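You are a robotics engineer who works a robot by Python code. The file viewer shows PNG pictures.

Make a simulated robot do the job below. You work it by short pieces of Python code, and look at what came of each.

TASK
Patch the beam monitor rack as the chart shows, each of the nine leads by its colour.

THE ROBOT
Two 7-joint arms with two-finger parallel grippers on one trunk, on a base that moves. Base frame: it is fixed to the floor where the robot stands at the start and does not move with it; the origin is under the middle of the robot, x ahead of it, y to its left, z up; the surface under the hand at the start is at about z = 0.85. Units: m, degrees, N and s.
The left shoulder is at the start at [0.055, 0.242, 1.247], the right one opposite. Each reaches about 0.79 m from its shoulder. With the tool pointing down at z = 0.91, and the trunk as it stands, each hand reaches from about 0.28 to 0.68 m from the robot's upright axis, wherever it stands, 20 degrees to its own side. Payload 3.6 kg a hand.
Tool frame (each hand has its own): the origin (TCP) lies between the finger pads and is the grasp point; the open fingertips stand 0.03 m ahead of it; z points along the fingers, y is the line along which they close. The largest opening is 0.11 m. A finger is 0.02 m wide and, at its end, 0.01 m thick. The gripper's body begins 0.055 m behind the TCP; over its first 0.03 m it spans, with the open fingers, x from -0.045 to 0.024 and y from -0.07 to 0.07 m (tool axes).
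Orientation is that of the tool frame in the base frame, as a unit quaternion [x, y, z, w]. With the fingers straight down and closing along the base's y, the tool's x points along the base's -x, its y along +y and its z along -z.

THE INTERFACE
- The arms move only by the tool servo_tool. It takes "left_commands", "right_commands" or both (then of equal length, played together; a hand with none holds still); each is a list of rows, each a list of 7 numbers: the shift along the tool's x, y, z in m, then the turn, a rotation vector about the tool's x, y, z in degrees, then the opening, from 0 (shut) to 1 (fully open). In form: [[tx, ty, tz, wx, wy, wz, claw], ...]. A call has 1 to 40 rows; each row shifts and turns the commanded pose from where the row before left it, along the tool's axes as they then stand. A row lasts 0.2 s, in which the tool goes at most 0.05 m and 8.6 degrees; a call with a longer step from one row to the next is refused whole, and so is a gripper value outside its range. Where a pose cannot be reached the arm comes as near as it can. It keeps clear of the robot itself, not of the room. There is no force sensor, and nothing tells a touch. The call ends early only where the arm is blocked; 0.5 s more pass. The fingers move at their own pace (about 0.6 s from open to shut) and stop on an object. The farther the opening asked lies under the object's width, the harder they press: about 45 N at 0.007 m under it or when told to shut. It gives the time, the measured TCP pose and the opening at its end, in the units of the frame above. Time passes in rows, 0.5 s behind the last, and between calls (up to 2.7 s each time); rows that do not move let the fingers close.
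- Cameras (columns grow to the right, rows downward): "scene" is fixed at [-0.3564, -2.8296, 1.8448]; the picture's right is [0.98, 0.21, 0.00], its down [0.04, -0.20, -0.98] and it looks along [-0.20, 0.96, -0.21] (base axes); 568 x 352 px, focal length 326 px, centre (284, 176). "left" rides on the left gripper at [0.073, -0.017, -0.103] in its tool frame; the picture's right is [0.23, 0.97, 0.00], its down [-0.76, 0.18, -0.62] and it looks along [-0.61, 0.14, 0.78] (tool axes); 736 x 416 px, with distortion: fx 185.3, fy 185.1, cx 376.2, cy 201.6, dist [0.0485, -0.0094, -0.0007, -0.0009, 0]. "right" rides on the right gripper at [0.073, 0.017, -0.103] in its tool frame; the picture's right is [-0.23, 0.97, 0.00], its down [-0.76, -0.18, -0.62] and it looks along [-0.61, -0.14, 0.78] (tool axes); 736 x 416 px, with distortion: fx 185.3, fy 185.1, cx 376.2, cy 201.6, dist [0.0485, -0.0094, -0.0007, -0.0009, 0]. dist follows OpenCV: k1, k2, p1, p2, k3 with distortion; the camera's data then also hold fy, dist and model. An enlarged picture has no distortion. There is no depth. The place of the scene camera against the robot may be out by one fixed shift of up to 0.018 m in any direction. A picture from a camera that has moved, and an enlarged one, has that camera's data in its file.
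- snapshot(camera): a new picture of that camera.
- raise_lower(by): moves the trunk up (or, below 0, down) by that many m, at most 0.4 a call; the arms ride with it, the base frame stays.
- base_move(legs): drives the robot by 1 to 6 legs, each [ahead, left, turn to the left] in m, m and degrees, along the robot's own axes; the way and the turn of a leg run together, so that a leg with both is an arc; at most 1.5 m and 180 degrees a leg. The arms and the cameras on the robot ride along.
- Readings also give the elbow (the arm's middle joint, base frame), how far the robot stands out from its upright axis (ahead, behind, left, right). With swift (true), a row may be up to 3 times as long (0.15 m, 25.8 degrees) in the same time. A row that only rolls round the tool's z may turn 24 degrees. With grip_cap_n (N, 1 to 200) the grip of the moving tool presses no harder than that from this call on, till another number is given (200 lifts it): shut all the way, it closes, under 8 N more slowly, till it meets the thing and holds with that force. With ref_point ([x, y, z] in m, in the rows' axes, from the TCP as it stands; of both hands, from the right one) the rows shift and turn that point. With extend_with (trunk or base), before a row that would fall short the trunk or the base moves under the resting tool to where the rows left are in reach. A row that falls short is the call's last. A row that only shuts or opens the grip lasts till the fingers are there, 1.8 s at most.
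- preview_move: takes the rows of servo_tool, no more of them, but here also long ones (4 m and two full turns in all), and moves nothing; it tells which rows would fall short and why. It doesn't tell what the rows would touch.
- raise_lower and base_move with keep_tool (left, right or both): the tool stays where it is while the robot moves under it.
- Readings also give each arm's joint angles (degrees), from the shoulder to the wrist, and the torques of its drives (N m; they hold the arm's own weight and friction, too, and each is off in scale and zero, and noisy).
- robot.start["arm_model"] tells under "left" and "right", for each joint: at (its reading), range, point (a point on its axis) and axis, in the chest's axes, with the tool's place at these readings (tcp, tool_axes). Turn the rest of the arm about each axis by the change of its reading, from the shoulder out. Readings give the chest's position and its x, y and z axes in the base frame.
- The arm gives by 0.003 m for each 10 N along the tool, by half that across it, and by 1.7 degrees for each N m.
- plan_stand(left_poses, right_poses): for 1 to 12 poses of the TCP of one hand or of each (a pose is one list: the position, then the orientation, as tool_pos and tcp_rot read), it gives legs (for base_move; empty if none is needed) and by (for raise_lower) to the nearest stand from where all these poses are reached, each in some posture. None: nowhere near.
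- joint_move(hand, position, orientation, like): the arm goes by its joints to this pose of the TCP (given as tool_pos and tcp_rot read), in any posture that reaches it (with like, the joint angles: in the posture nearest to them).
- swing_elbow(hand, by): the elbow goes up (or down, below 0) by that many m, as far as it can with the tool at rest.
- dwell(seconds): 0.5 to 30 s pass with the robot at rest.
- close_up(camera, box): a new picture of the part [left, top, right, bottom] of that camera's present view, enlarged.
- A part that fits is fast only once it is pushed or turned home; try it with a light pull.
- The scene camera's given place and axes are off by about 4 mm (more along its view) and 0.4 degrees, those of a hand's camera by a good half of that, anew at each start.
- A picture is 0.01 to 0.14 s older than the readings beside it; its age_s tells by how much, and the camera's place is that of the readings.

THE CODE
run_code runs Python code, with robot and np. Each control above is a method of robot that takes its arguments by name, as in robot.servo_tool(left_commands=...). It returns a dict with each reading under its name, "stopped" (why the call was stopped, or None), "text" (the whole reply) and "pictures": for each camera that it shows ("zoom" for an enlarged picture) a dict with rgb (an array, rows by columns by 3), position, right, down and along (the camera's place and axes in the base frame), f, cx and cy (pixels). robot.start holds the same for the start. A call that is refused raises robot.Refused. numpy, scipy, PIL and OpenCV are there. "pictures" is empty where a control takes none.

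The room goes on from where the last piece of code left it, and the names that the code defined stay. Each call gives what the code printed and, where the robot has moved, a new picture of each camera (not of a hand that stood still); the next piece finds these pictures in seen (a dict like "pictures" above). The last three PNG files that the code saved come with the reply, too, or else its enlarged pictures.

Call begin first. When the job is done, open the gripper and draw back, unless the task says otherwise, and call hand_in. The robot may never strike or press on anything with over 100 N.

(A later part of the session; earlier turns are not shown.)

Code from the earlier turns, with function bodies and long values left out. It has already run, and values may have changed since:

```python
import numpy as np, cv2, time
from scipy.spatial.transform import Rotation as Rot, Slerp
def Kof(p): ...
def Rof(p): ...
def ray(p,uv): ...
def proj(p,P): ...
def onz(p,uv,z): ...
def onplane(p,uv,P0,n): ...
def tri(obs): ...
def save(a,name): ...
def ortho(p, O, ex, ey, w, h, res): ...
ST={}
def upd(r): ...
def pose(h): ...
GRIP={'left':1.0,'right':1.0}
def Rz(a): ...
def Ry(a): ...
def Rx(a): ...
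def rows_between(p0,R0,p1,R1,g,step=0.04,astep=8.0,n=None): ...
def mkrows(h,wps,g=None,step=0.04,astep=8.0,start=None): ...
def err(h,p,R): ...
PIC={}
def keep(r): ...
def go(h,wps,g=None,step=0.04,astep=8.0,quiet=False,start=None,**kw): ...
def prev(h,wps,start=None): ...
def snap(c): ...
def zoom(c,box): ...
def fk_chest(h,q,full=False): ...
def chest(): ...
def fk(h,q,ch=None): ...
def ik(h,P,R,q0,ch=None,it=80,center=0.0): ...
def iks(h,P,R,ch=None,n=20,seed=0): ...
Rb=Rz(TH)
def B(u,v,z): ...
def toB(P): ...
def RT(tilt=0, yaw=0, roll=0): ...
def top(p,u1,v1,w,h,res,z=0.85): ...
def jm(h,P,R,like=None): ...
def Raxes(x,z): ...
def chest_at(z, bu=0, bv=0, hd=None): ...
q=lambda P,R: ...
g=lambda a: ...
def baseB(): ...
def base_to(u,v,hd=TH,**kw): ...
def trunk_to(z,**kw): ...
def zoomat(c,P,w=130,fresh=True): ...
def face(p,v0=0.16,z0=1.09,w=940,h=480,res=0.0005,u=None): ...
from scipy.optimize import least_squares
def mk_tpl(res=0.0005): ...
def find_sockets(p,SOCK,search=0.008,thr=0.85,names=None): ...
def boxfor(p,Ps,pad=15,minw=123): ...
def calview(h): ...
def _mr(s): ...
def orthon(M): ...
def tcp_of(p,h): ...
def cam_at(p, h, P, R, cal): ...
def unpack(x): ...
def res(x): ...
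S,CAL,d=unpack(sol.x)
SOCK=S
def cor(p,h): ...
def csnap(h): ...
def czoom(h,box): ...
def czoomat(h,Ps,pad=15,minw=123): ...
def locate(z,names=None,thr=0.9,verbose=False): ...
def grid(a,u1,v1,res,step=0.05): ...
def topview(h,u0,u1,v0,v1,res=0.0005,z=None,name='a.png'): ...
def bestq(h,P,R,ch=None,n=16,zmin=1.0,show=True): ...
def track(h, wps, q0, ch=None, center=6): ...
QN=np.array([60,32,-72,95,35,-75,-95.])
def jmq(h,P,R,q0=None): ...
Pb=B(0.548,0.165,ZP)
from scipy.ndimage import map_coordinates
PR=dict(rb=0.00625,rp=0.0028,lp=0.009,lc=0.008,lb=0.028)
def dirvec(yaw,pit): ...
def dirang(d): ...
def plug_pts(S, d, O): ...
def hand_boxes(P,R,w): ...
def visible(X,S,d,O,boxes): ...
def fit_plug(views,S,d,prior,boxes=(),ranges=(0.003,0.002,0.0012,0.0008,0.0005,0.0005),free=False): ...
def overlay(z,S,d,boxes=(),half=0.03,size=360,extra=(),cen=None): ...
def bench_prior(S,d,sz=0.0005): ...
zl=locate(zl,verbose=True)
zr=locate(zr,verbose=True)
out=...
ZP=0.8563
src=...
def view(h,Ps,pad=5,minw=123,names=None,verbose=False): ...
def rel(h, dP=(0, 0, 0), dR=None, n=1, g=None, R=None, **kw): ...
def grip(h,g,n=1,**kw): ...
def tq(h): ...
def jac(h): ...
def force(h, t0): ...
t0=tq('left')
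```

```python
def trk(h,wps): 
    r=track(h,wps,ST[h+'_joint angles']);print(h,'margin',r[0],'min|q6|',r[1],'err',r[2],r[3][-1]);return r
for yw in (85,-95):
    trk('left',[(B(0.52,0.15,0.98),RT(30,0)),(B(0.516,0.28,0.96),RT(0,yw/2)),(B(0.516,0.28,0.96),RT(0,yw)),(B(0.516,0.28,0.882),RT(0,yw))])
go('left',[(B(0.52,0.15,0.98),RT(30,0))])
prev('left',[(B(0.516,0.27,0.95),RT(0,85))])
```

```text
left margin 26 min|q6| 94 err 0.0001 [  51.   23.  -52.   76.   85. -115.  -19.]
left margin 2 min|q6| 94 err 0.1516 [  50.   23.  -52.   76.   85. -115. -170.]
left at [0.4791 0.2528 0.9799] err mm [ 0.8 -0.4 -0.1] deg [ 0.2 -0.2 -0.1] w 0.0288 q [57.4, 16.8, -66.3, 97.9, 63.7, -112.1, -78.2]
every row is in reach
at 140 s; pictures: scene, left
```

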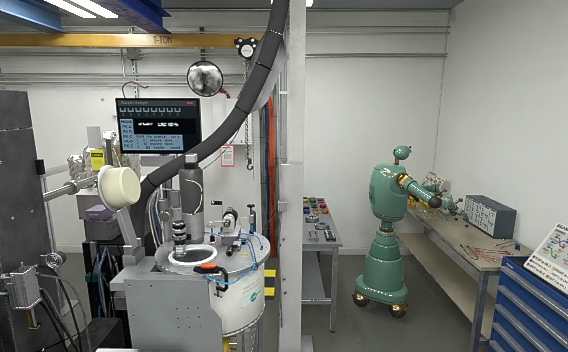

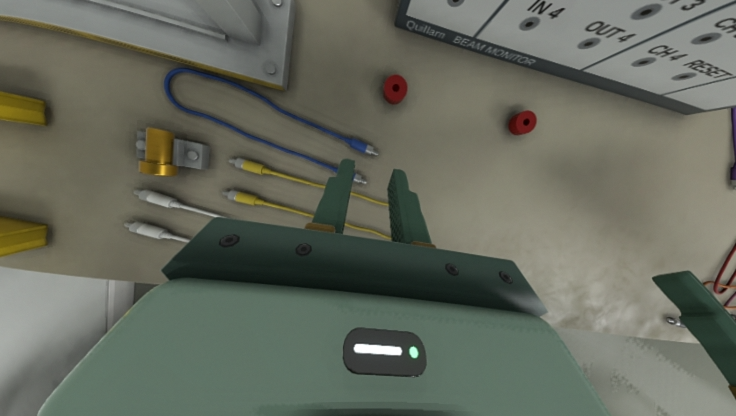

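```python
src=r'''
def cmask(a,col):
    hsv=cv2.cvtColor(a,cv2.COLOR_RGB2HSV).astype(np.float32);H=hsv[...,0]*2;S=hsv[...,1]/255;V=hsv[...,2]
    ok=a.max(2)>0;med=np.median(V[ok]) if ok.any() else 128
    def hue(c,w): return np.abs((H-c+180)%360-180)<w
    m={'yellow':hue(53,13)&(S>.5),'blue':hue(222,20)&(S>.4),'green':hue(128,16)&(S>.45),'red':hue(0,10)&(S>.55),'orange':hue(24,11)&(S>.58),
       'purple':hue(272,22)&(S>.35),'pink':hue(335,20)&(S>.2)&(S<.62),'white':(S<.12)&(V>1.22*med),'black':(V<.45*med)&(S<.4)}[col]
    return (m&ok).astype(np.float32)
def find_plugs(z,col,C,half=0.06,n=2,zz=None):
    res=0.001;zz=ZP if zz is None else zz;u,v=C;N=int(2*half/res)
    a=top(z,u+half,v+half,N,N,res,zz);m=cmask(a,col)
    J,I=np.mgrid[-36:37,-36:37];du=-J*res;dv=-I*res;best=np.full(m.shape,-9.);ang=np.zeros(m.shape)
    for y in range(0,360,6):
        c,s=np.cos(np.radians(y)),np.sin(np.radians(y));l=du*c+dv*s;t=np.abs(-du*s+dv*c)
        body=(np.abs(l)<0.0095)&(t<0.0058);fl=(np.abs(l)<0.0095)&(t>0.0075)&(t<0.0105);tail=(l<-0.011)&(l>-0.024)&(t<0.0025);fr=(l>0.0115)&(l<0.026)&(t<0.004)
        if col=='white': fr=(l>0.029)&(l<0.035)&(t<0.004)
        k=body/body.sum()-0.7*fl/fl.sum()+0.4*tail/tail.sum()-0.4*fr/fr.sum()
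        r=cv2.filter2D(m,-1,k.astype(np.float32),borderType=cv2.BORDER_CONSTANT);up=r>best;best[up]=r[up];ang[up]=y
    out=[]
    for i in range(n):
        j,k=np.unravel_index(best.argmax(),best.shape);y=(ang[j,k]+180)%360-180;d=dirvec(y,0)
        out.append((B(u+half-j*res,v+half-k*res,zz)+d*0.018,d,float(best[j,k])))
        best[max(0,j-12):j+13,max(0,k-12):k+13]=-9
    return out
def boxes_now(zs=()):
    L=[]
    for h in('left','right'):
        P,R=pose(h)
        for z in zs:
            if z['h']==h: P,R=z['P'],z['R']
        L+=hand_boxes(P,R,ST[h+'_width'])
    return L
def see_bench(h,col,C,half=0.04,name='a.png',thr=0.6):
    z=view(h,[B(C[0]+a,C[1]+b,ZP) for a in(-half,half) for b in(-half,half)],5)
    L=[o for o in find_plugs(z,col,C,half+0.02,3) if o[2]>thr]
    if not L:
        print('no plug found');save(z['rgb'],name or 'a.png');return None
    S,d,sc=min(L,key=lambda o:np.linalg.norm(toB(o[0]-o[1]*0.016)[:2]-C))
    z=dict(z);z2=zoom(h,boxfor(cam_at(PIC[h],h,z['P'],z['R'],CAL[h]),np.array([S+d*0.02,S-d*0.045]),5));z2=cam_at(z2,h,z['P'],z['R'],CAL[h]);z2.update(P=z['P'],R=z['R'],h=h)
    bx=boxes_now([z2]);S,d,inf=fit_plug([z2],S,d,lambda S,d:bench_prior(S,d,0.0003),bx)
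    print(col,'shoulder',toB(S),'yaw %.1f'%dirang(d)[0],'score %.2f'%sc,inf['n'],'rms %.2f'%inf['rms'],'nsock',z['n'])
    if name: save(overlay(z2,S,d,bx,0.04,300),name)
    return S,d,z2
def grasp_pose(S,d,t,flip=False,clr=0.0006,back=None):
    y=dirang(d)[0];dh=dirvec(y,0);tr=np.radians(t)
    if t==0: return np.r_[(S-dh*(0.016 if back is None else back))[:2],0.850+0.030+0.0015],RT(0,y+(180 if flip else 0))
    drop=0.0275*np.cos(tr)+0.0075*np.sin(tr)+0.0028;fw=0.03*np.sin(tr)-0.01*np.cos(tr)
    return np.r_[(S-dh*((0.017 if back is None else back)+fw))[:2],0.850+drop+clr],RT(t,y)
'''
open('lib10.py','w').write(src); exec(src)
go('left',[(B(0.516,0.275,0.93),RT(0,85))])
S_,d_,z=see_bench('left','yellow',(0.516,0.282))
```

```text
left at [0.4493 0.3755 0.9289] err mm [ 0.4  0.8 -1.1] deg [-0.3  0.1  0. ] w 0.0288 q [52.5, 23.1, -49.1, 81.4, 92.9, -125.8, -10.7]
yellow shoulder [0.5189 0.3016 0.8561] yaw 83.9 score 1.35 [59] rms 0.69 nsock 0
at 143 s; pictures: scene, left, a.png
```

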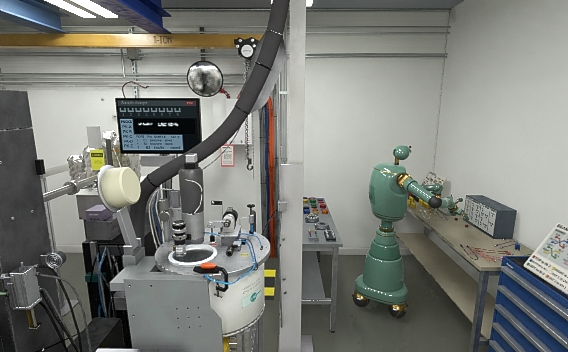

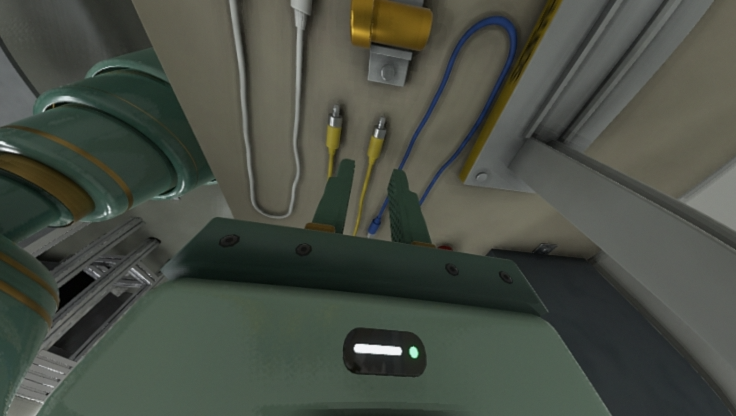

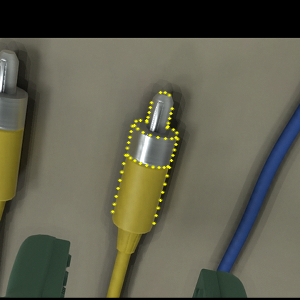

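```python
def pick(h,S,d,t,flip=False,lift=0.03,op=0.26,back=None,clr=0.0006):
    P,R=grasp_pose(S,d,t,flip,clr,back)
    go(h,[(P+[0,0,0.02],R)],g=op,quiet=True,step=0.03)
    t0=tq(h)
    go(h,[(P,R)],step=0.012,quiet=True)
    f=force(h,t0);e=err(h,P,R)[0]
    w=grip(h,0.0,2)
    print('pick',h,'err',(toB(e)*1000).round(1),'force',toB(f).round(1),'width',w)
    if lift: rel(h,[0,0,lift],n=max(2,int(lift/0.015)));print('  width',ST[h+'_width'])
    return w
pick('left',S_,d_,0,lift=0.05)
go('left',[(B(0.50,0.15,0.94),RT(0,45)),(B(0.535,0.05,0.92),RT(0,0))],step=0.025)
```

```text
pick left err [ 0.8 -0.7 -0.6] force [ 0.2 -0.3 -0.4] width 0.0107
  width 0.0107
left at [0.5124 0.1588 0.9203] err mm [-1.1  0.5  0.3] deg [-0.4 -0.4 -0.2] w 0.0107 q [65.3, -14.0, -57.6, 39.5, 77.0, -108.3, -100.4]
at 149 s; pictures: scene, left
```

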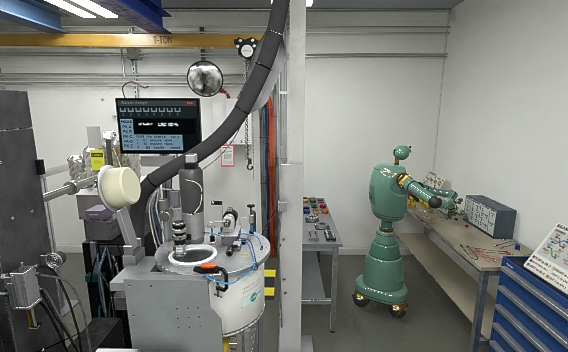

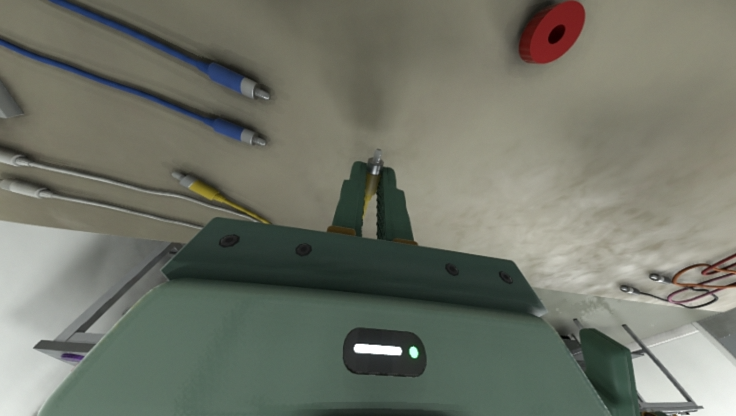

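```python
go('right',[(B(0.42,-0.15,0.98),RT(50,50))])
z=zoom('scene',[430,205,500,250])
```

```text
right at [ 0.4416 -0.06    0.9785] err mm [-0.2  0.9 -1.5] deg [0.2 0.1 0.1] w 0.1098 q [104.1, 73.3, -136.2, 121.7, 56.4, -8.7, -159.4]
at 151 s; pictures: scene, right, 244_zoom.png
```

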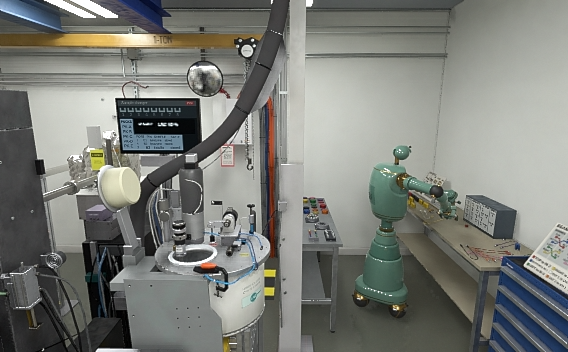

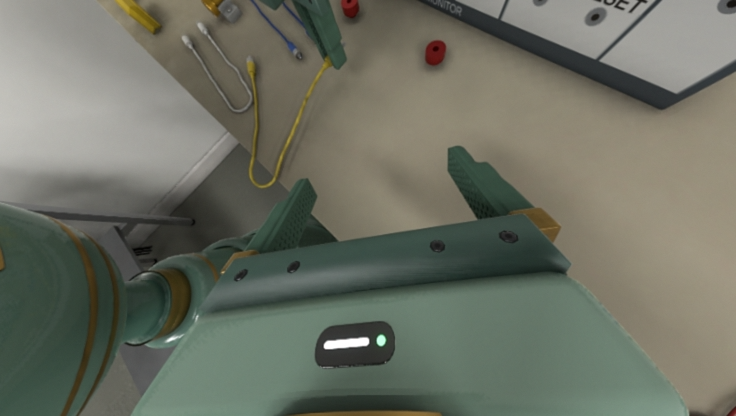

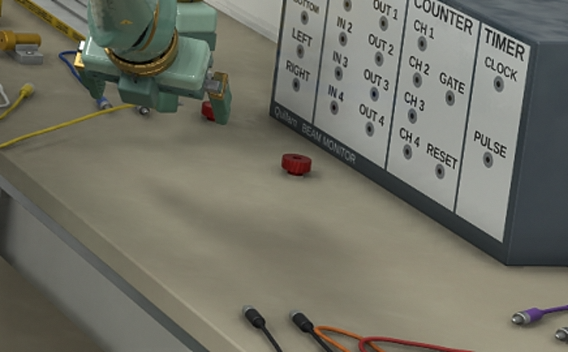

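```python
go('right',[(B(0.50,-0.22,1.02),RT(50,20))])
go('left',[(B(0.56,0.06,0.90),RT(0,0)),(B(0.56,0.06,0.8818),RT(0,0))],step=0.012)
z0=czoom('left',[310,120,440,194])
grip('left',0.16);grip('left',0.26)
z1=czoom('left',[310,120,440,194])
save(np.hstack([z0['rgb'][:,150:600],z1['rgb'][:,150:600]]),'a.png')
c,a=topview('right',0.25,0.72,-0.1,0.45,0.001,name='b.png')
```

```text
right at [ 0.5349 -0.1121  1.0224] err mm [0.5 1.  2.4] deg [0.1 0.1 0. ] w 0.1098 q [92.0, 75.6, -111.4, 117.8, 43.9, -32.8, -116.6]
left at [0.53   0.1705 0.9061] err mm [-5.9 -2.7 24.3] deg [ 0.1  0.  -0.1] w 0.0107 q [72.1, -23.4, -53.8, 12.1, 69.9, -93.5, -118.4]
at 156 s; pictures: scene, right, left, a.png, b.png
```

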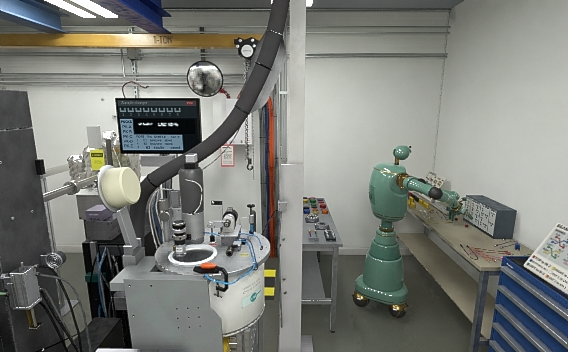

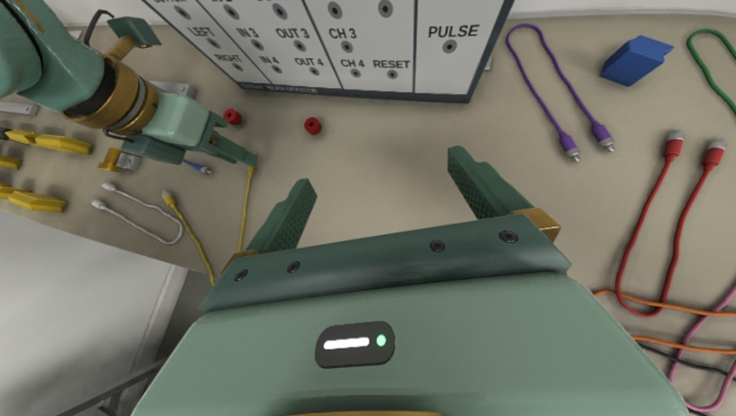

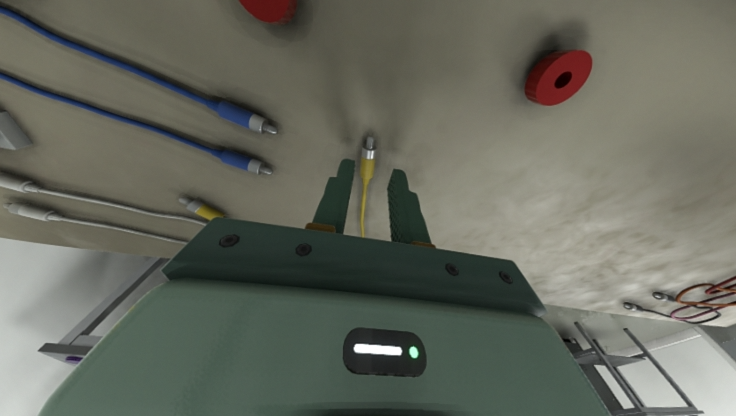

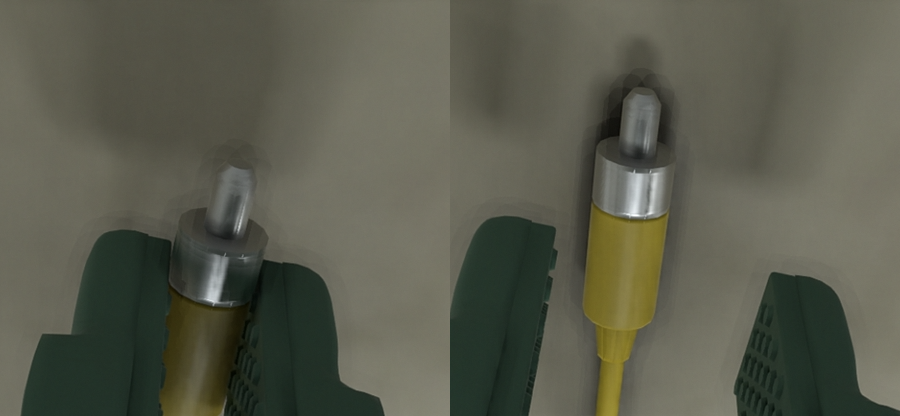

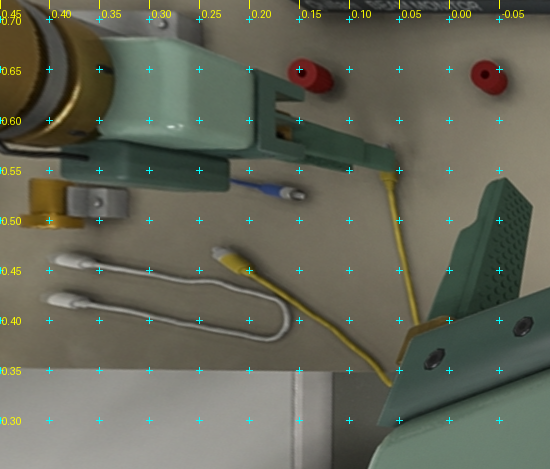

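```python
class Short(Exception): pass
def go(h,wps,g=None,step=0.04,astep=8.0,quiet=False,tol=0.005,**kw):
    if g is not None: GRIP[h]=g
    rows,(p,R)=mkrows(h,wps,g,step,astep,None)
    for i in range(0,len(rows),40):
        r=keep(robot.servo_tool(**{h+'_commands':rows[i:i+40]},**kw))
        if r['stopped']: raise Short('stopped: '+str(r['stopped']))
    e=err(h,p,R)
    bad=np.linalg.norm(e[0])>tol or np.linalg.norm(e[1])>2.5
    if bad or not quiet: print(h,'at',toB(pose(h)[0]),'err',np.round(toB(e[0])*1000,1),np.round(e[1],1),'w',ST[h+'_width'],'q',np.round(ST[h+'_joint angles']).astype(int))
    if bad: raise Short(str([v for k,v in r.items() if 'reach' in k]))
    return r
go('left',[(B(0.52,0.06,0.96),RT(20,0))])
go('left',[(B(0.51,0.08,0.99),RT(50,0))])
base_to(0.03,0.03);trunk_to(1.23)
jmq('right',B(0.52,-0.22,1.0),RT(50,15))
go('left',[(B(0.53,0.06,0.915),RT(50,0))])
S_,d_,z=see_bench('left','yellow',(0.56,0.06))
print(toB(ST['left_elbow']),toB(ST['right_elbow']))
```

```text
left at [0.5213 0.0594 0.9597] err [ 1.3 -0.6 -0.3] [ 0.  -0.   0.1] w 0.0286 q [  57   -2  -62   76   66 -115  -82]
left at [0.5091 0.0799 0.9914] err [-0.9 -0.1  1.4] [-0.3  0.  -0.1] w 0.0286 q [  54    8  -74   98   37 -110  -71]
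base None [ 0.028  0.034 11.6  ]
trunk None [0.0606, 0.0451, 1.2307]
right None [ 0.5206 -0.2196  0.9995] [56.9, 67.5, -67.4, 128.5, 47.0, -63.7, -105.2]
left at [0.5301 0.0595 0.9157] err [ 0.1 -0.5  0.7] [-0.1 -0.1 -0.3] w 0.0286 q [  44   15  -68  105   28 -105  -78]
yellow shoulder [0.5671 0.0643 0.8561] yaw 5.1 score 1.37 [57] rms 0.77 nsock 5
[0.2871 0.3268 0.9927] [ 0.208  -0.4864  1.1463]
at 164 s; pictures: scene, right, left, a.png
```

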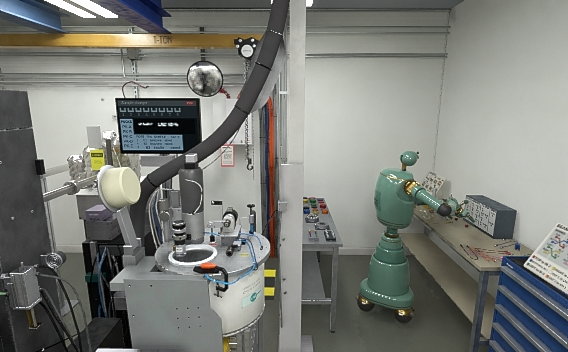

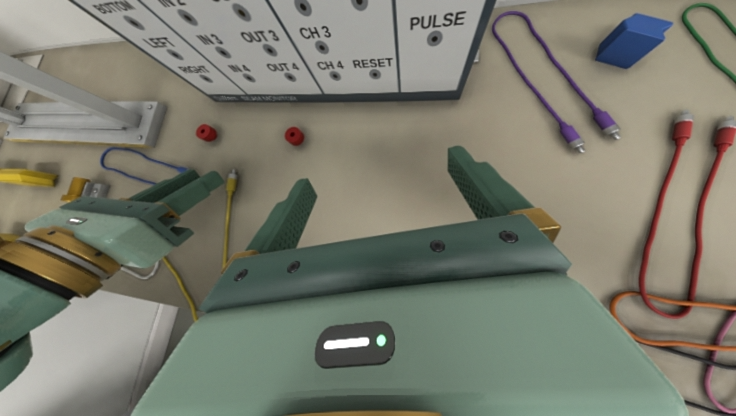

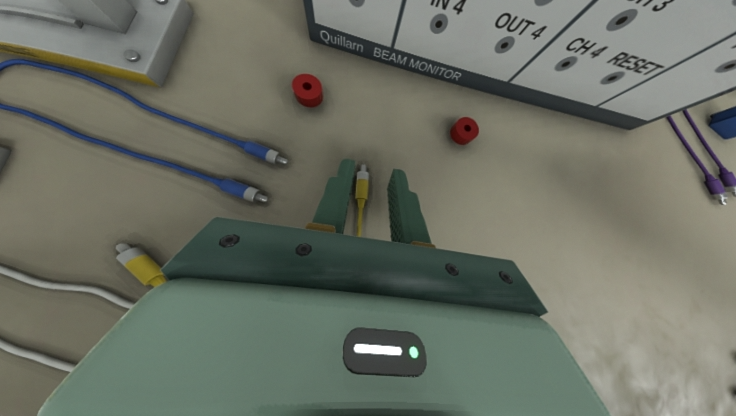

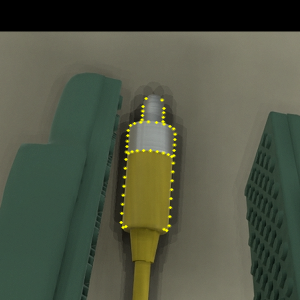

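```python
go('left',[(B(0.50,0.07,0.97),RT(50,0)),(B(0.46,0.30,1.02),RT(45,0))])
go('right',[(B(0.52,-0.02,0.97),RT(50,5)),(B(0.53,0.06,0.915),RT(50,5))],g=0.26)
S_,d_,z=see_bench('right','yellow',(0.55,0.063))
pick('right',S_,d_,50,lift=0.02)
go('right',[(B(0.56,-0.02,0.90),RT(50,-10)),(B(0.575,-0.10,0.90),RT(50,-20))],step=0.02)
c,a=topview('left',0.30,0.72,-0.2,0.45,0.001,name='b.png')
```

```text
left at [0.4576 0.3    1.0217] err [-2.4 -0.   1.7] [ 0.2 -0.1  0.1] w 0.0286 q [  30   61  -34  143   59 -102  -88]
right at [0.5284 0.0603 0.9153] err [-1.6  0.3  0.3] [ 0.3 -0.3  0.2] w 0.0289 q [  54   10  -79   99   31 -102  -72]
yellow shoulder [0.5681 0.0644 0.8561] yaw 4.8 score 1.39 [56] rms 0.79 nsock 1
pick right err [-0.5 -1.5  0.9] force [-2.2 -1.7  2.3] width 0.0101
  width 0.0101
right at [ 0.575  -0.1001  0.9011] err [-0.  -0.1  1.1] [ 0. -0. -0.] w 0.0101 q [  50   23  -69   99   33 -109  -61]
at 174 s; pictures: scene, right, left, a.png, b.png
```

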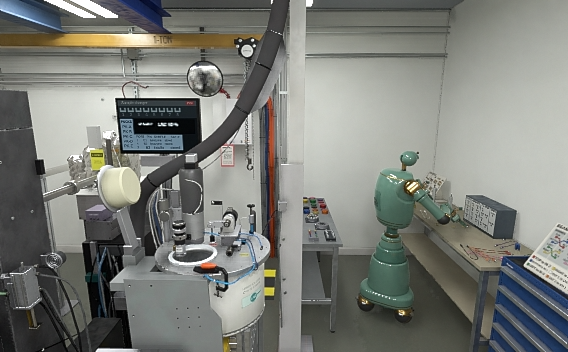

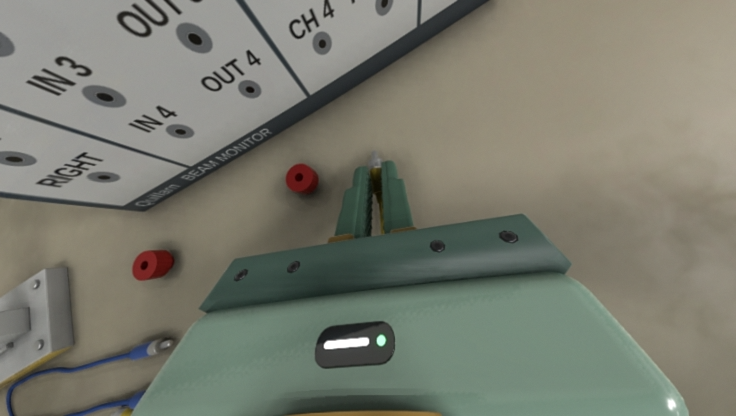

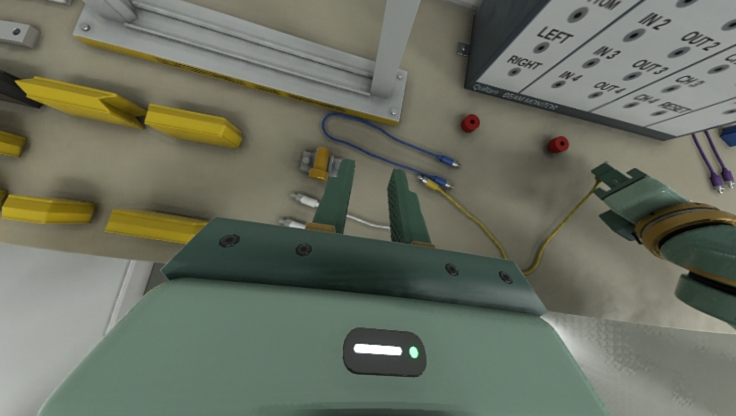

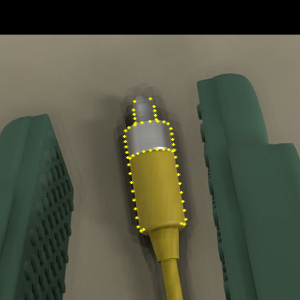

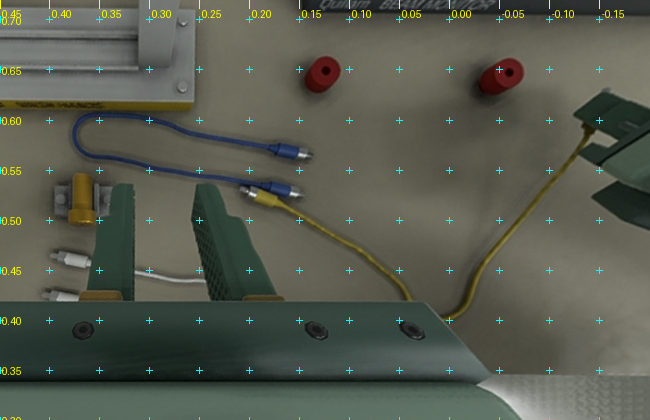

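```python
go('right',[(B(0.52,-0.15,0.93),RT(50,-25)),(B(0.50,-0.19,1.02),RT(50,-30))],step=0.02)
c,a=topview('left',0.30,0.72,-0.25,0.45,0.001,name='b.png')
```

```text
right at [ 0.5009 -0.1916  1.0212] err [ 0.9 -1.6  1.2] [-0.2  0.1 -0.1] w 0.0101 q [  36   26  -40  129   58 -156  -51]
at 176 s; pictures: scene, right, b.png
```

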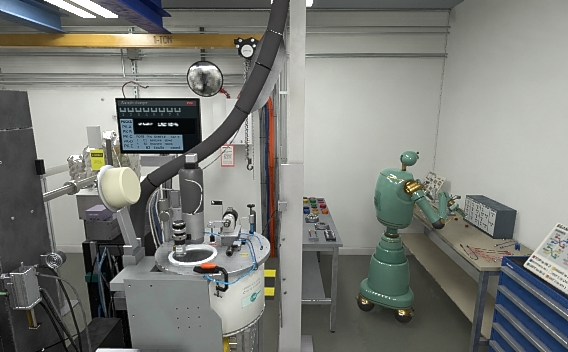

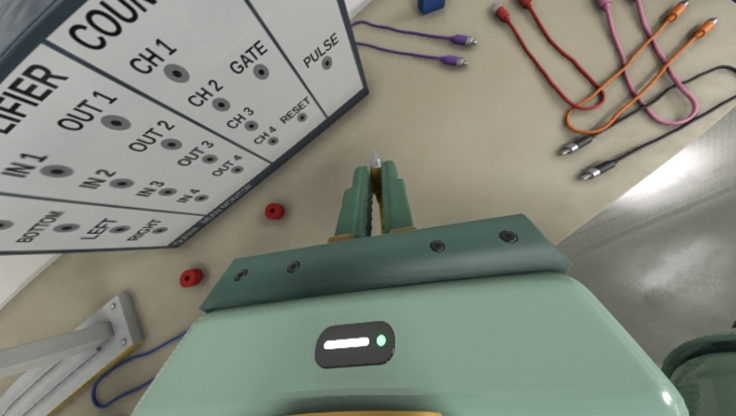

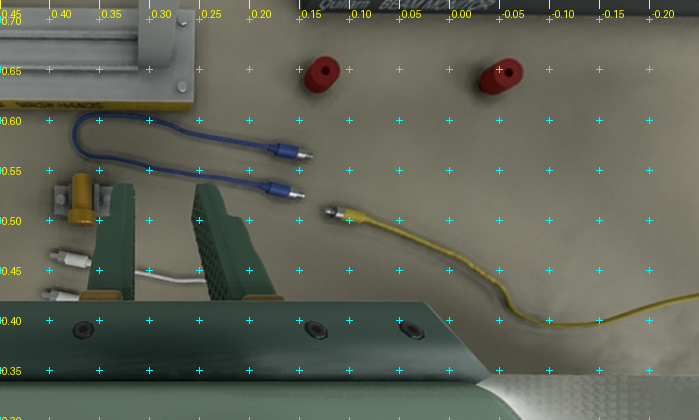

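```python
def hover(h,C,yaw,t,dz=0.045,via=(),op=0.26):
    d=dirvec(yaw,0);P,R=grasp_pose(B(C[0],C[1],ZP)+d*0.016,d,t)
    go(h,list(via)+[(P+[0,0,dz],R)],g=op,quiet=True)
def place(h,C,yaw,t=0,flip=False,via=(),step=0.025):
    d=dirvec(yaw,0);P,R=grasp_pose(B(C[0],C[1],ZP)+d*0.016,d,t,flip)
    go(h,list(via)+[(P+[0,0,0.02],R)],step=step,quiet=True)
    go(h,[(P+[0,0,0.0003],R)],step=0.012,quiet=True,tol=0.004)
    grip(h,0.16);grip(h,0.26)
    rel(h,[0,0,0.035],n=2)
go('right',[(B(0.54,-0.17,0.95),RT(50,-15))],step=0.02)
hover('left',(0.508,0.10),77,0,via=[(B(0.50,0.18,0.98),RT(20,30))])
S_,d_,z=see_bench('left','yellow',(0.508,0.10))
pick('left',S_,d_,0,lift=0.03)
place('left',(0.54,0.075),12)
hover('left',(0.54,0.075),12,50,dz=0.035)
S_,d_,z=see_bench('left','yellow',(0.54,0.075),name='b.png')
```

```text
right at [ 0.5407 -0.1699  0.9491] err [ 0.7  0.1 -0.9] [ 0.1 -0.2  0.1] w 0.0101 q [  45   38  -61  119   39 -110  -69]
yellow shoulder [0.507  0.1166 0.856 ] yaw 78.8 score 1.31 [61] rms 0.84 nsock 2
pick left err [ 1.3  0.6 -1.8] force [-1.   1.2  1. ] width 0.011
  width 0.011
no plug found
Traceback (most recent call last):
  File "code46", line 17, in <module>
    S_,d_,z=see_bench('left','yellow',(0.54,0.075),name='b.png')
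    ^^^^^^^
TypeError: cannot unpack non-iterable NoneType object
at 192 s; pictures: scene, right, left, a.png, b.png
```

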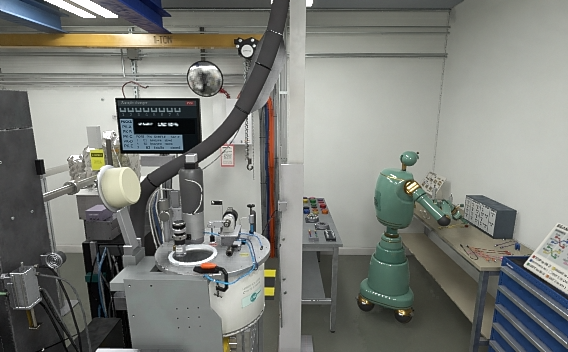

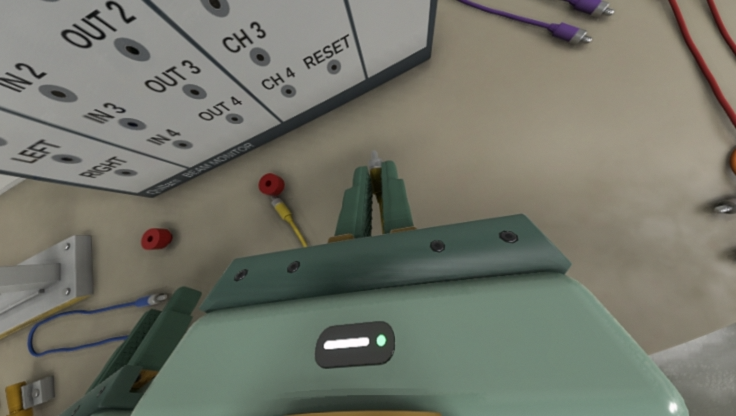

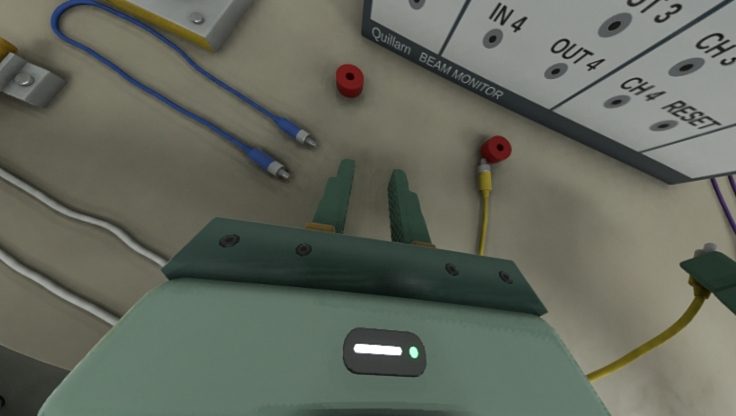

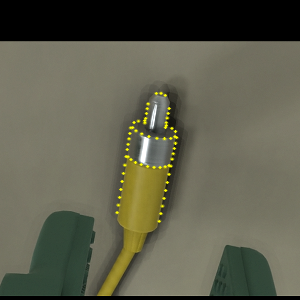

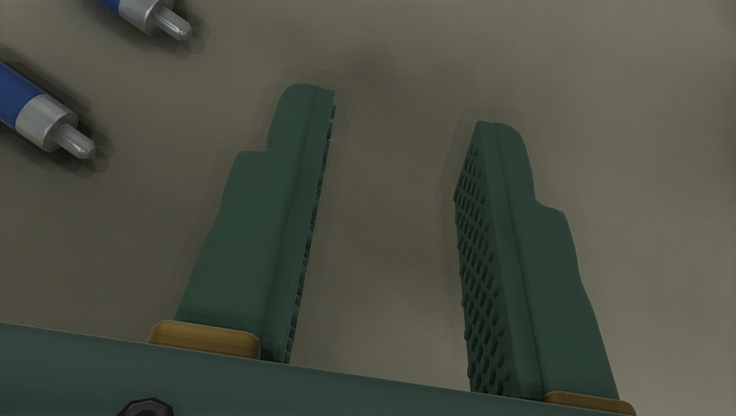

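```python
c,a=topview('left',0.35,0.72,-0.25,0.25,0.0006,name='b.png')
z=zoom('scene',[430,205,500,250]);save(z['rgb'],'a.png')
```

```text
at 192 s; pictures: b.png, a.png
```

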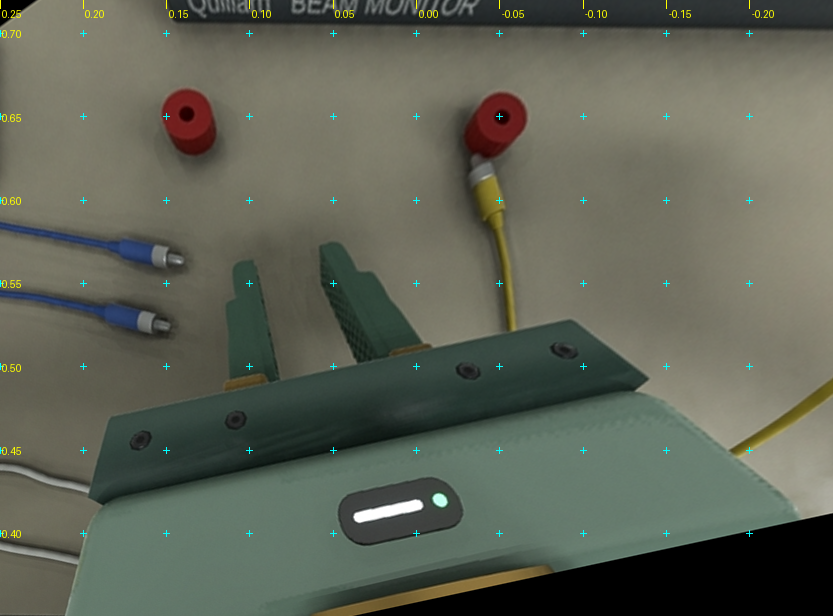

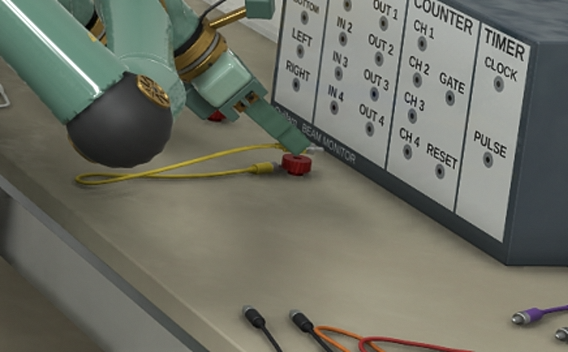

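```python
go('left',[(B(0.48,0.12,0.98),RT(50,0))])
go('right',[(B(0.49,-0.16,0.91),RT(50,-15)),(B(0.50,-0.22,0.90),RT(50,-15))],step=0.02)
base_to(0.02,-0.05,keep_tool='both')
c,a=topview('left',0.35,0.72,-0.25,0.25,0.001,name='b.png')
print([(toB(o[0]).round(3),round(dirang(o[1])[0]),round(o[2],2)) for o in find_plugs(c,'yellow',(0.55,-0.05),0.15)])
```

```text
left at [0.4796 0.1192 0.9802] err [-0.4 -0.8  0.2] [ 0.   0.1 -0.1] w 0.029 q [  56   30  -76  128   49 -123  -58]
right at [ 0.4995 -0.2177  0.8993] err [-0.5  2.3 -0.7] [-0.  -0.2  0. ] w 0.0101 q [ 39  50 -66 122  29 -97 -66]
base None [ 0.021 -0.054 11.8  ]
[(array([ 0.612, -0.044,  0.856]), 6, 1.38), (array([ 0.563, -0.044,  0.856]), 174, 1.14)]
at 197 s; pictures: scene, right, left, b.png
```

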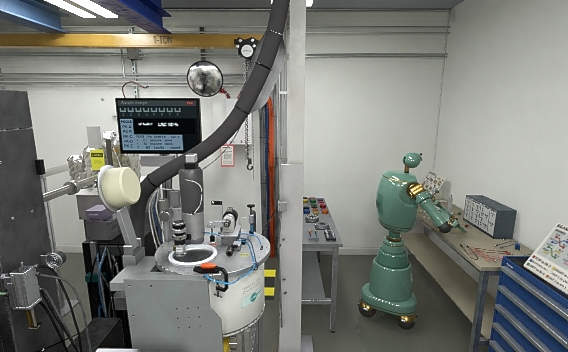

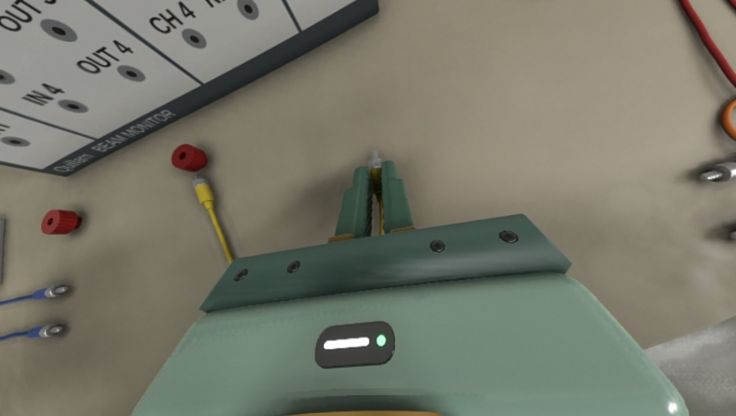

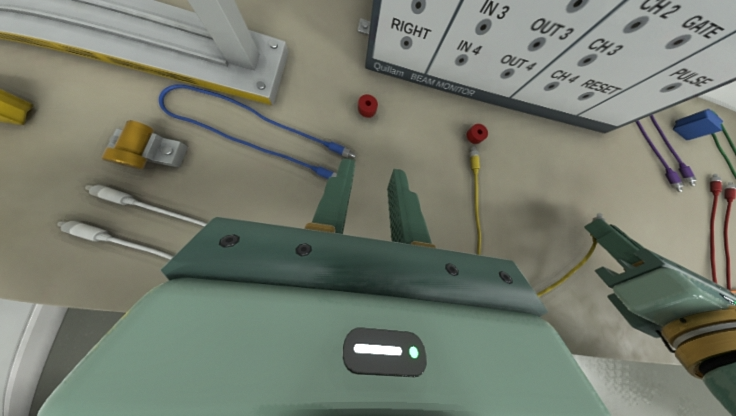

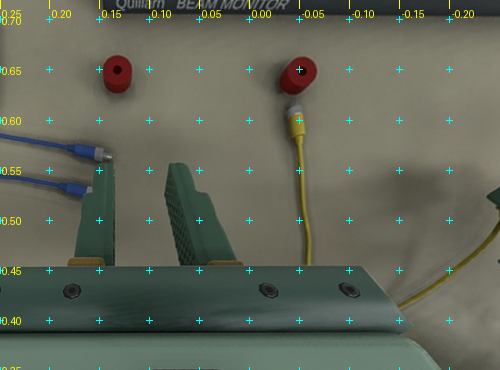

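```python
src=r'''
def see_bench(h,col,C,half=0.04,name='a.png',thr=0.8,yaw=None):
    z=view(h,[B(C[0]+a,C[1]+b,ZP) for a in(-half,half) for b in(-half,half)],5)
    L=[o for o in find_plugs(z,col,C,half+0.02,4) if o[2]>thr]
    L=[o for i,o in enumerate(L) if all(np.linalg.norm((o[0]-o[1]*.018)-(p[0]-p[1]*.018))>0.02 for p in L[:i])]
    if not L:
        save(z['rgb'],name or 'a.png');raise Short('no plug found')
    S,d,sc=min(L,key=lambda o:np.linalg.norm(toB(o[0]-o[1]*0.016)[:2]-C)-0.03*o[2])
    if yaw is not None and d@dirvec(yaw,0)<-0.5: S=S-d*0.036;d=-d
    z2=zoom(h,boxfor(cam_at(PIC[h],h,z['P'],z['R'],CAL[h]),np.array([S+d*0.02,S-d*0.045]),5));z2=cam_at(z2,h,z['P'],z['R'],CAL[h]);z2.update(P=z['P'],R=z['R'],h=h)
    bx=boxes_now([z2]);S,d,inf=fit_plug([z2],S,d,lambda S,d:bench_prior(S,d,0.0003),bx)
    print(col,'shoulder',toB(S),'yaw %.1f'%dirang(d)[0],'score %.2f'%sc,inf['n'],'rms %.2f'%inf['rms'],'nsock',z['n'])
    if name: save(overlay(z2,S,d,bx,0.04,240),name)
    return S,d,z2
HELD={}
def pick(h,S,d,t,flip=False,lift=0.03,op=0.26,back=None,clr=0.0006,pre=0.02):
    P,R=grasp_pose(S,d,t,flip,clr,back)
    if pre: go(h,[(P+[0,0,pre],R)],g=op,quiet=True,step=0.03)
    t0=tq(h)
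    go(h,[(P,R)],step=0.012,quiet=True)
    f=force(h,t0);e=err(h,P,R)[0]
    w=grip(h,0.0,2)
    HELD[h]=(R.T@(S-P),R.T@d)
    print('pick',h,'err',(toB(e)*1000).round(1),'force',toB(f).round(1),'width',w)
    if not 0.008<w<0.014: raise Short('bad grip')
    if lift: rel(h,[0,0,lift],n=max(2,int(lift/0.015)))
    return w
NRM=dirvec(-0.56,0);LAT=np.cross([0,0,1.],NRM);UP=np.array([0,0,1.])
def rk(v): return np.array([v@NRM,v@LAT,v@UP])
def tool_for(h,Sw,roll=0,dw=None):
    # tool pose that puts the held plug's shoulder at Sw pointing along dw
    s,dl=HELD[h];dw=NRM if dw is None else dw
    y=np.array([0,1.,0]);y=y-dl*(y@dl);y/=np.linalg.norm(y);A=np.array([dl,y,np.cross(dl,y)]).T
    yw=np.cross(dw,UP);yw/=np.linalg.norm(yw);yw=Rot.from_rotvec(dw*np.radians(roll)).apply(yw);W=np.array([dw,yw,np.cross(dw,yw)]).T
    R=W@A.T;return Sw-R@s,R
def other(h): return 'left' if h=='right' else 'right'
def measure(h,sock,name='a.png',both=True,first=False,show=True):
    s,dl=HELD[h];P,R=pose(h);S=P+R@s;d=R@dl;K=SOCK[sock]
    pts=[S+d*0.014,S-d*0.03]+([K] if np.linalg.norm(K-S)<0.05 else [])
    zs=[view(h,pts,8)]
    if both: zs.append(view(other(h),pts,8))
    P,R=zs[0]['P'],zs[0]['R'];S=P+R@s;d=R@dl;bx=boxes_now(zs)
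    k=1 if first else 0.4
    def prior(S1,d1):
        a=R.T@(S1-P);b=R.T@d1
        return np.r_[(a-s)[[0,2]]/(0.0015*k),a[1]/0.001,b[1]/0.015,np.cross(b,dl)[1]/(0.06*k)]
    S,d,inf=fit_plug(zs,S,d,prior,bx,ranges=(0.0025,0.0018,0.0012,0.0008,0.0005,0.0005) if first else (0.0012,0.0008,0.0005,0.0005))
    HELD[h]=(R.T@(S-P),R.T@d);tip=S+d*PR['lp'];e=rk(tip-K)*1000
    print('%s %s tip(in,left,up) mm'%(h,sock),e.round(1),'yaw %.1f pitch %.1f'%(dirang(d)[0]+0.56,dirang(d)[1]),'held',(HELD[h][0]*1000).round(1),inf['n'],'rms %.2f'%inf['rms'],'nsock',[z['n'] for z in zs])
    if show: save(np.hstack([overlay(z,S,d,bx,0.026,330,[K],cen=S+d*0.002) for z in zs]),name)
    return dict(S=S,d=d,P=P,R=R,e=e,zs=zs)
def correct(h,m,sock,gap,roll=None,turn=True,n=2):
    K=SOCK[sock];Sw=K-NRM*(gap+PR['lp'])
    dR=np.cross(m['d'],NRM) if turn else np.zeros(3);Q=Rot.from_rotvec(dR).as_matrix()
    if not turn: Sw=K-NRM*gap-m['d']*PR['lp']
    P1=Sw-Q@(m['S']-m['P'])
    rel(h,P1-m['P'],np.degrees(dR),n=max(n,int(np.degrees(np.linalg.norm(dR))/4)+1),R=m['R'])
'''
open('lib11.py','w').write(src); exec(src)
hover('left',(0.596,-0.045),6,50,dz=0.04)
S_,d_,z=see_bench('left','yellow',(0.596,-0.045),name='b.png')
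pick('left',S_,d_,50,lift=0.05)
P,R=tool_for('left',SOCK['RIGHT']-NRM*0.03)
go('left',[(P-NRM*0.04+[0,0,0.015],R)],step=0.02)
go('right',[(B(0.56,-0.13,0.97),RT(55,15))],step=0.02)
go('left',[(P,R)],step=0.02)
m=measure('left','RIGHT',first=True)
```

```text
yellow shoulder [ 0.6101 -0.0436  0.8561] yaw 8.2 score 1.36 [57] rms 0.76 nsock 6
pick left err [0.1 1.1 0.6] force [-1.5  1.4  1.8] width 0.0104
left at [0.6064 0.0968 0.9427] err [ 0.2 -1.5  0.8] [-0.  -0.2  0.2] w 0.0104 q [ 64  35 -78 102  41 -83 -83]
right at [ 0.5598 -0.1289  0.9705] err [-0.2  1.1  0.5] [-0.3  0.1 -0. ] w 0.0101 q [ 58  33 -72 113  34 -83 -92]
left at [0.6465 0.0991 0.9264] err [ 0.3  1.2 -0.5] [-0.  -0.1 -0. ] w 0.0104 q [ 66  31 -79  90  39 -73 -89]
left RIGHT tip(in,left,up) mm [-20.7   0.6  -0.3] yaw -0.2 pitch 1.2 held [ 6.8 -0.1 38.5] [26, 11] rms 0.35 nsock [11, 13]
at 208 s; pictures: scene, right, left, b.png, a.png
```

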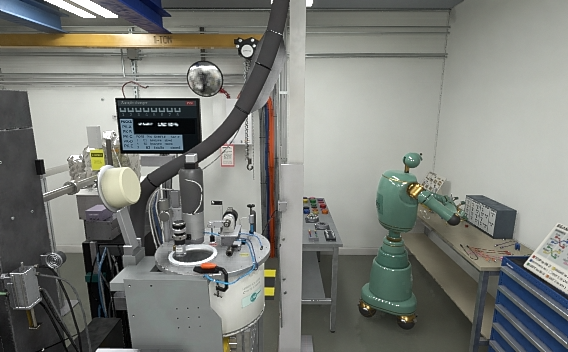

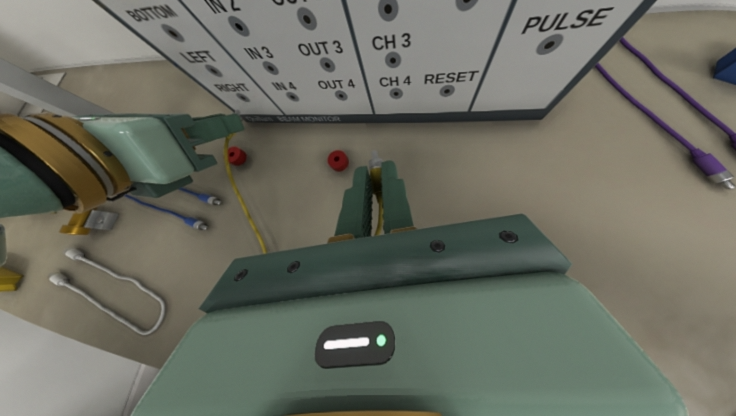

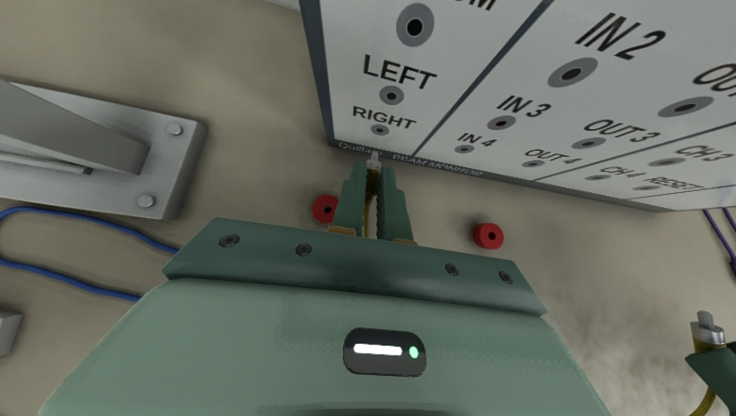

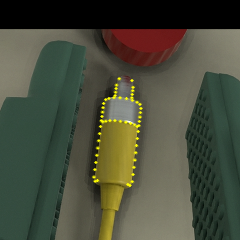

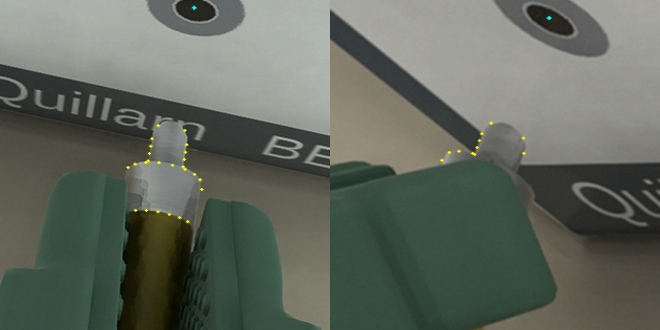

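```python
correct('left',m,'RIGHT',0.003,n=3)
m=measure('left','RIGHT',name='a.png')
correct('left',m,'RIGHT',0.0015,turn=False,n=1)
m=measure('left','RIGHT',name='b.png')
```

```text
left RIGHT tip(in,left,up) mm [-3.9  0.3 -0.4] yaw -0.4 pitch -0.4 held [ 6.4 -0.  39.1] [23, 8] rms 0.41 nsock [12, 12]
left RIGHT tip(in,left,up) mm [-1.4 -0.8  0. ] yaw -0.2 pitch -0.1 held [ 6.5  0.  39.1] [21, 9] rms 0.40 nsock [11, 12]
at 209 s; pictures: scene, left, a.png, b.png
```

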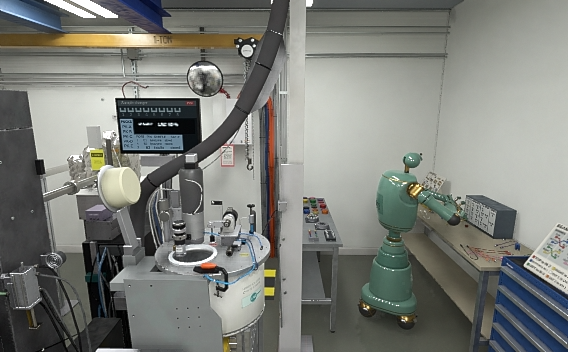

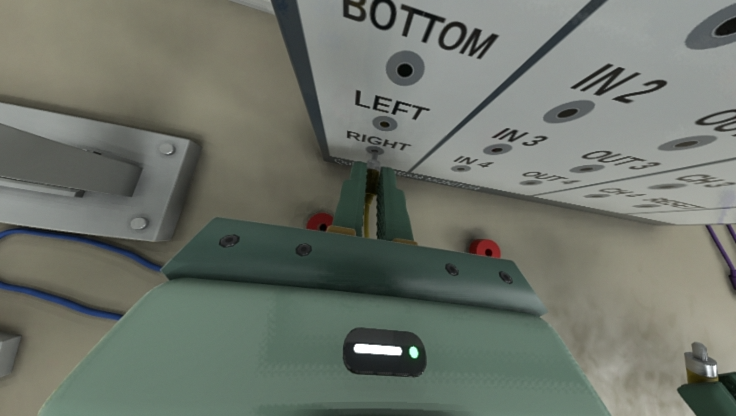

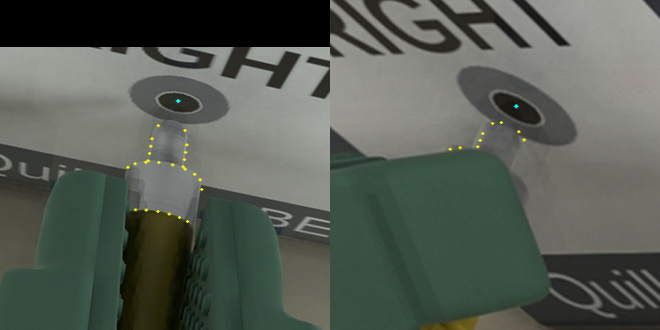

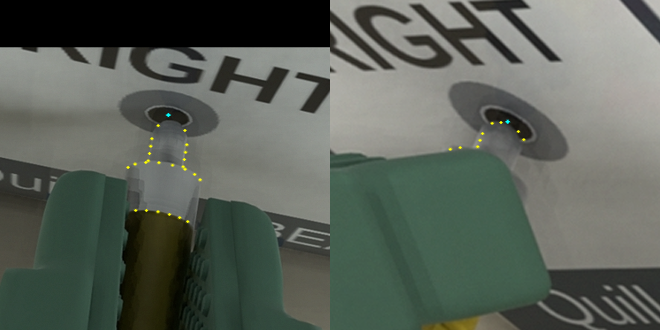

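```python
def handtip(h,sock):
    s,dl=HELD[h];P,R=pose(h);z=view(h,[P+R@s],8);S=z['P']+z['R']@s;d=z['R']@dl
    return rk(S+d*PR['lp']-SOCK[sock])*1000
t0=tq('left');R_=m['R']
rel('left',NRM*0.003+LAT*0.0005,R=R_);tot=3
print(tot,handtip('left','RIGHT').round(1),rk(force('left',t0)).round(1))
for i in range(7):
    rel('left',NRM*0.002,R=R_);tot+=2;f=rk(force('left',t0));e=handtip('left','RIGHT')
    print(tot,e.round(1),f.round(1))
    if f[0]<-14: break
m=measure('left','RIGHT',name='b.png')
```

```text
3 [ 1.1 -0.2 -0.5] [-2.4 -0.5 -0.5]
5 [ 1.7 -0.2 -0.4] [-5.1 -1.6  0.9]
7 [ 3.3 -0.2 -0.5] [-3.5  0.1 -2.9]
9 [ 3.9 -0.2 -0.4] [-10.   -0.    0.2]
11 [ 4.9 -0.2 -0.5] [-12.4   1.1  -0.1]
13 [ 7.7 -0.2 -0.6] [-12.1   0.8  -0.5]
15 [ 9.2 -0.2 -0.7] [-10.6   0.   -1.5]
17 [ 9.3 -0.2 -0.8] [-17.4   0.9   0.5]
left RIGHT tip(in,left,up) mm [ 9.1  0.1 -0.1] yaw -0.0 pitch -0.6 held [ 6.8 -0.3 38.6] [19, 6] rms 0.40 nsock [10, 12]
at 213 s; pictures: scene, left, b.png
```

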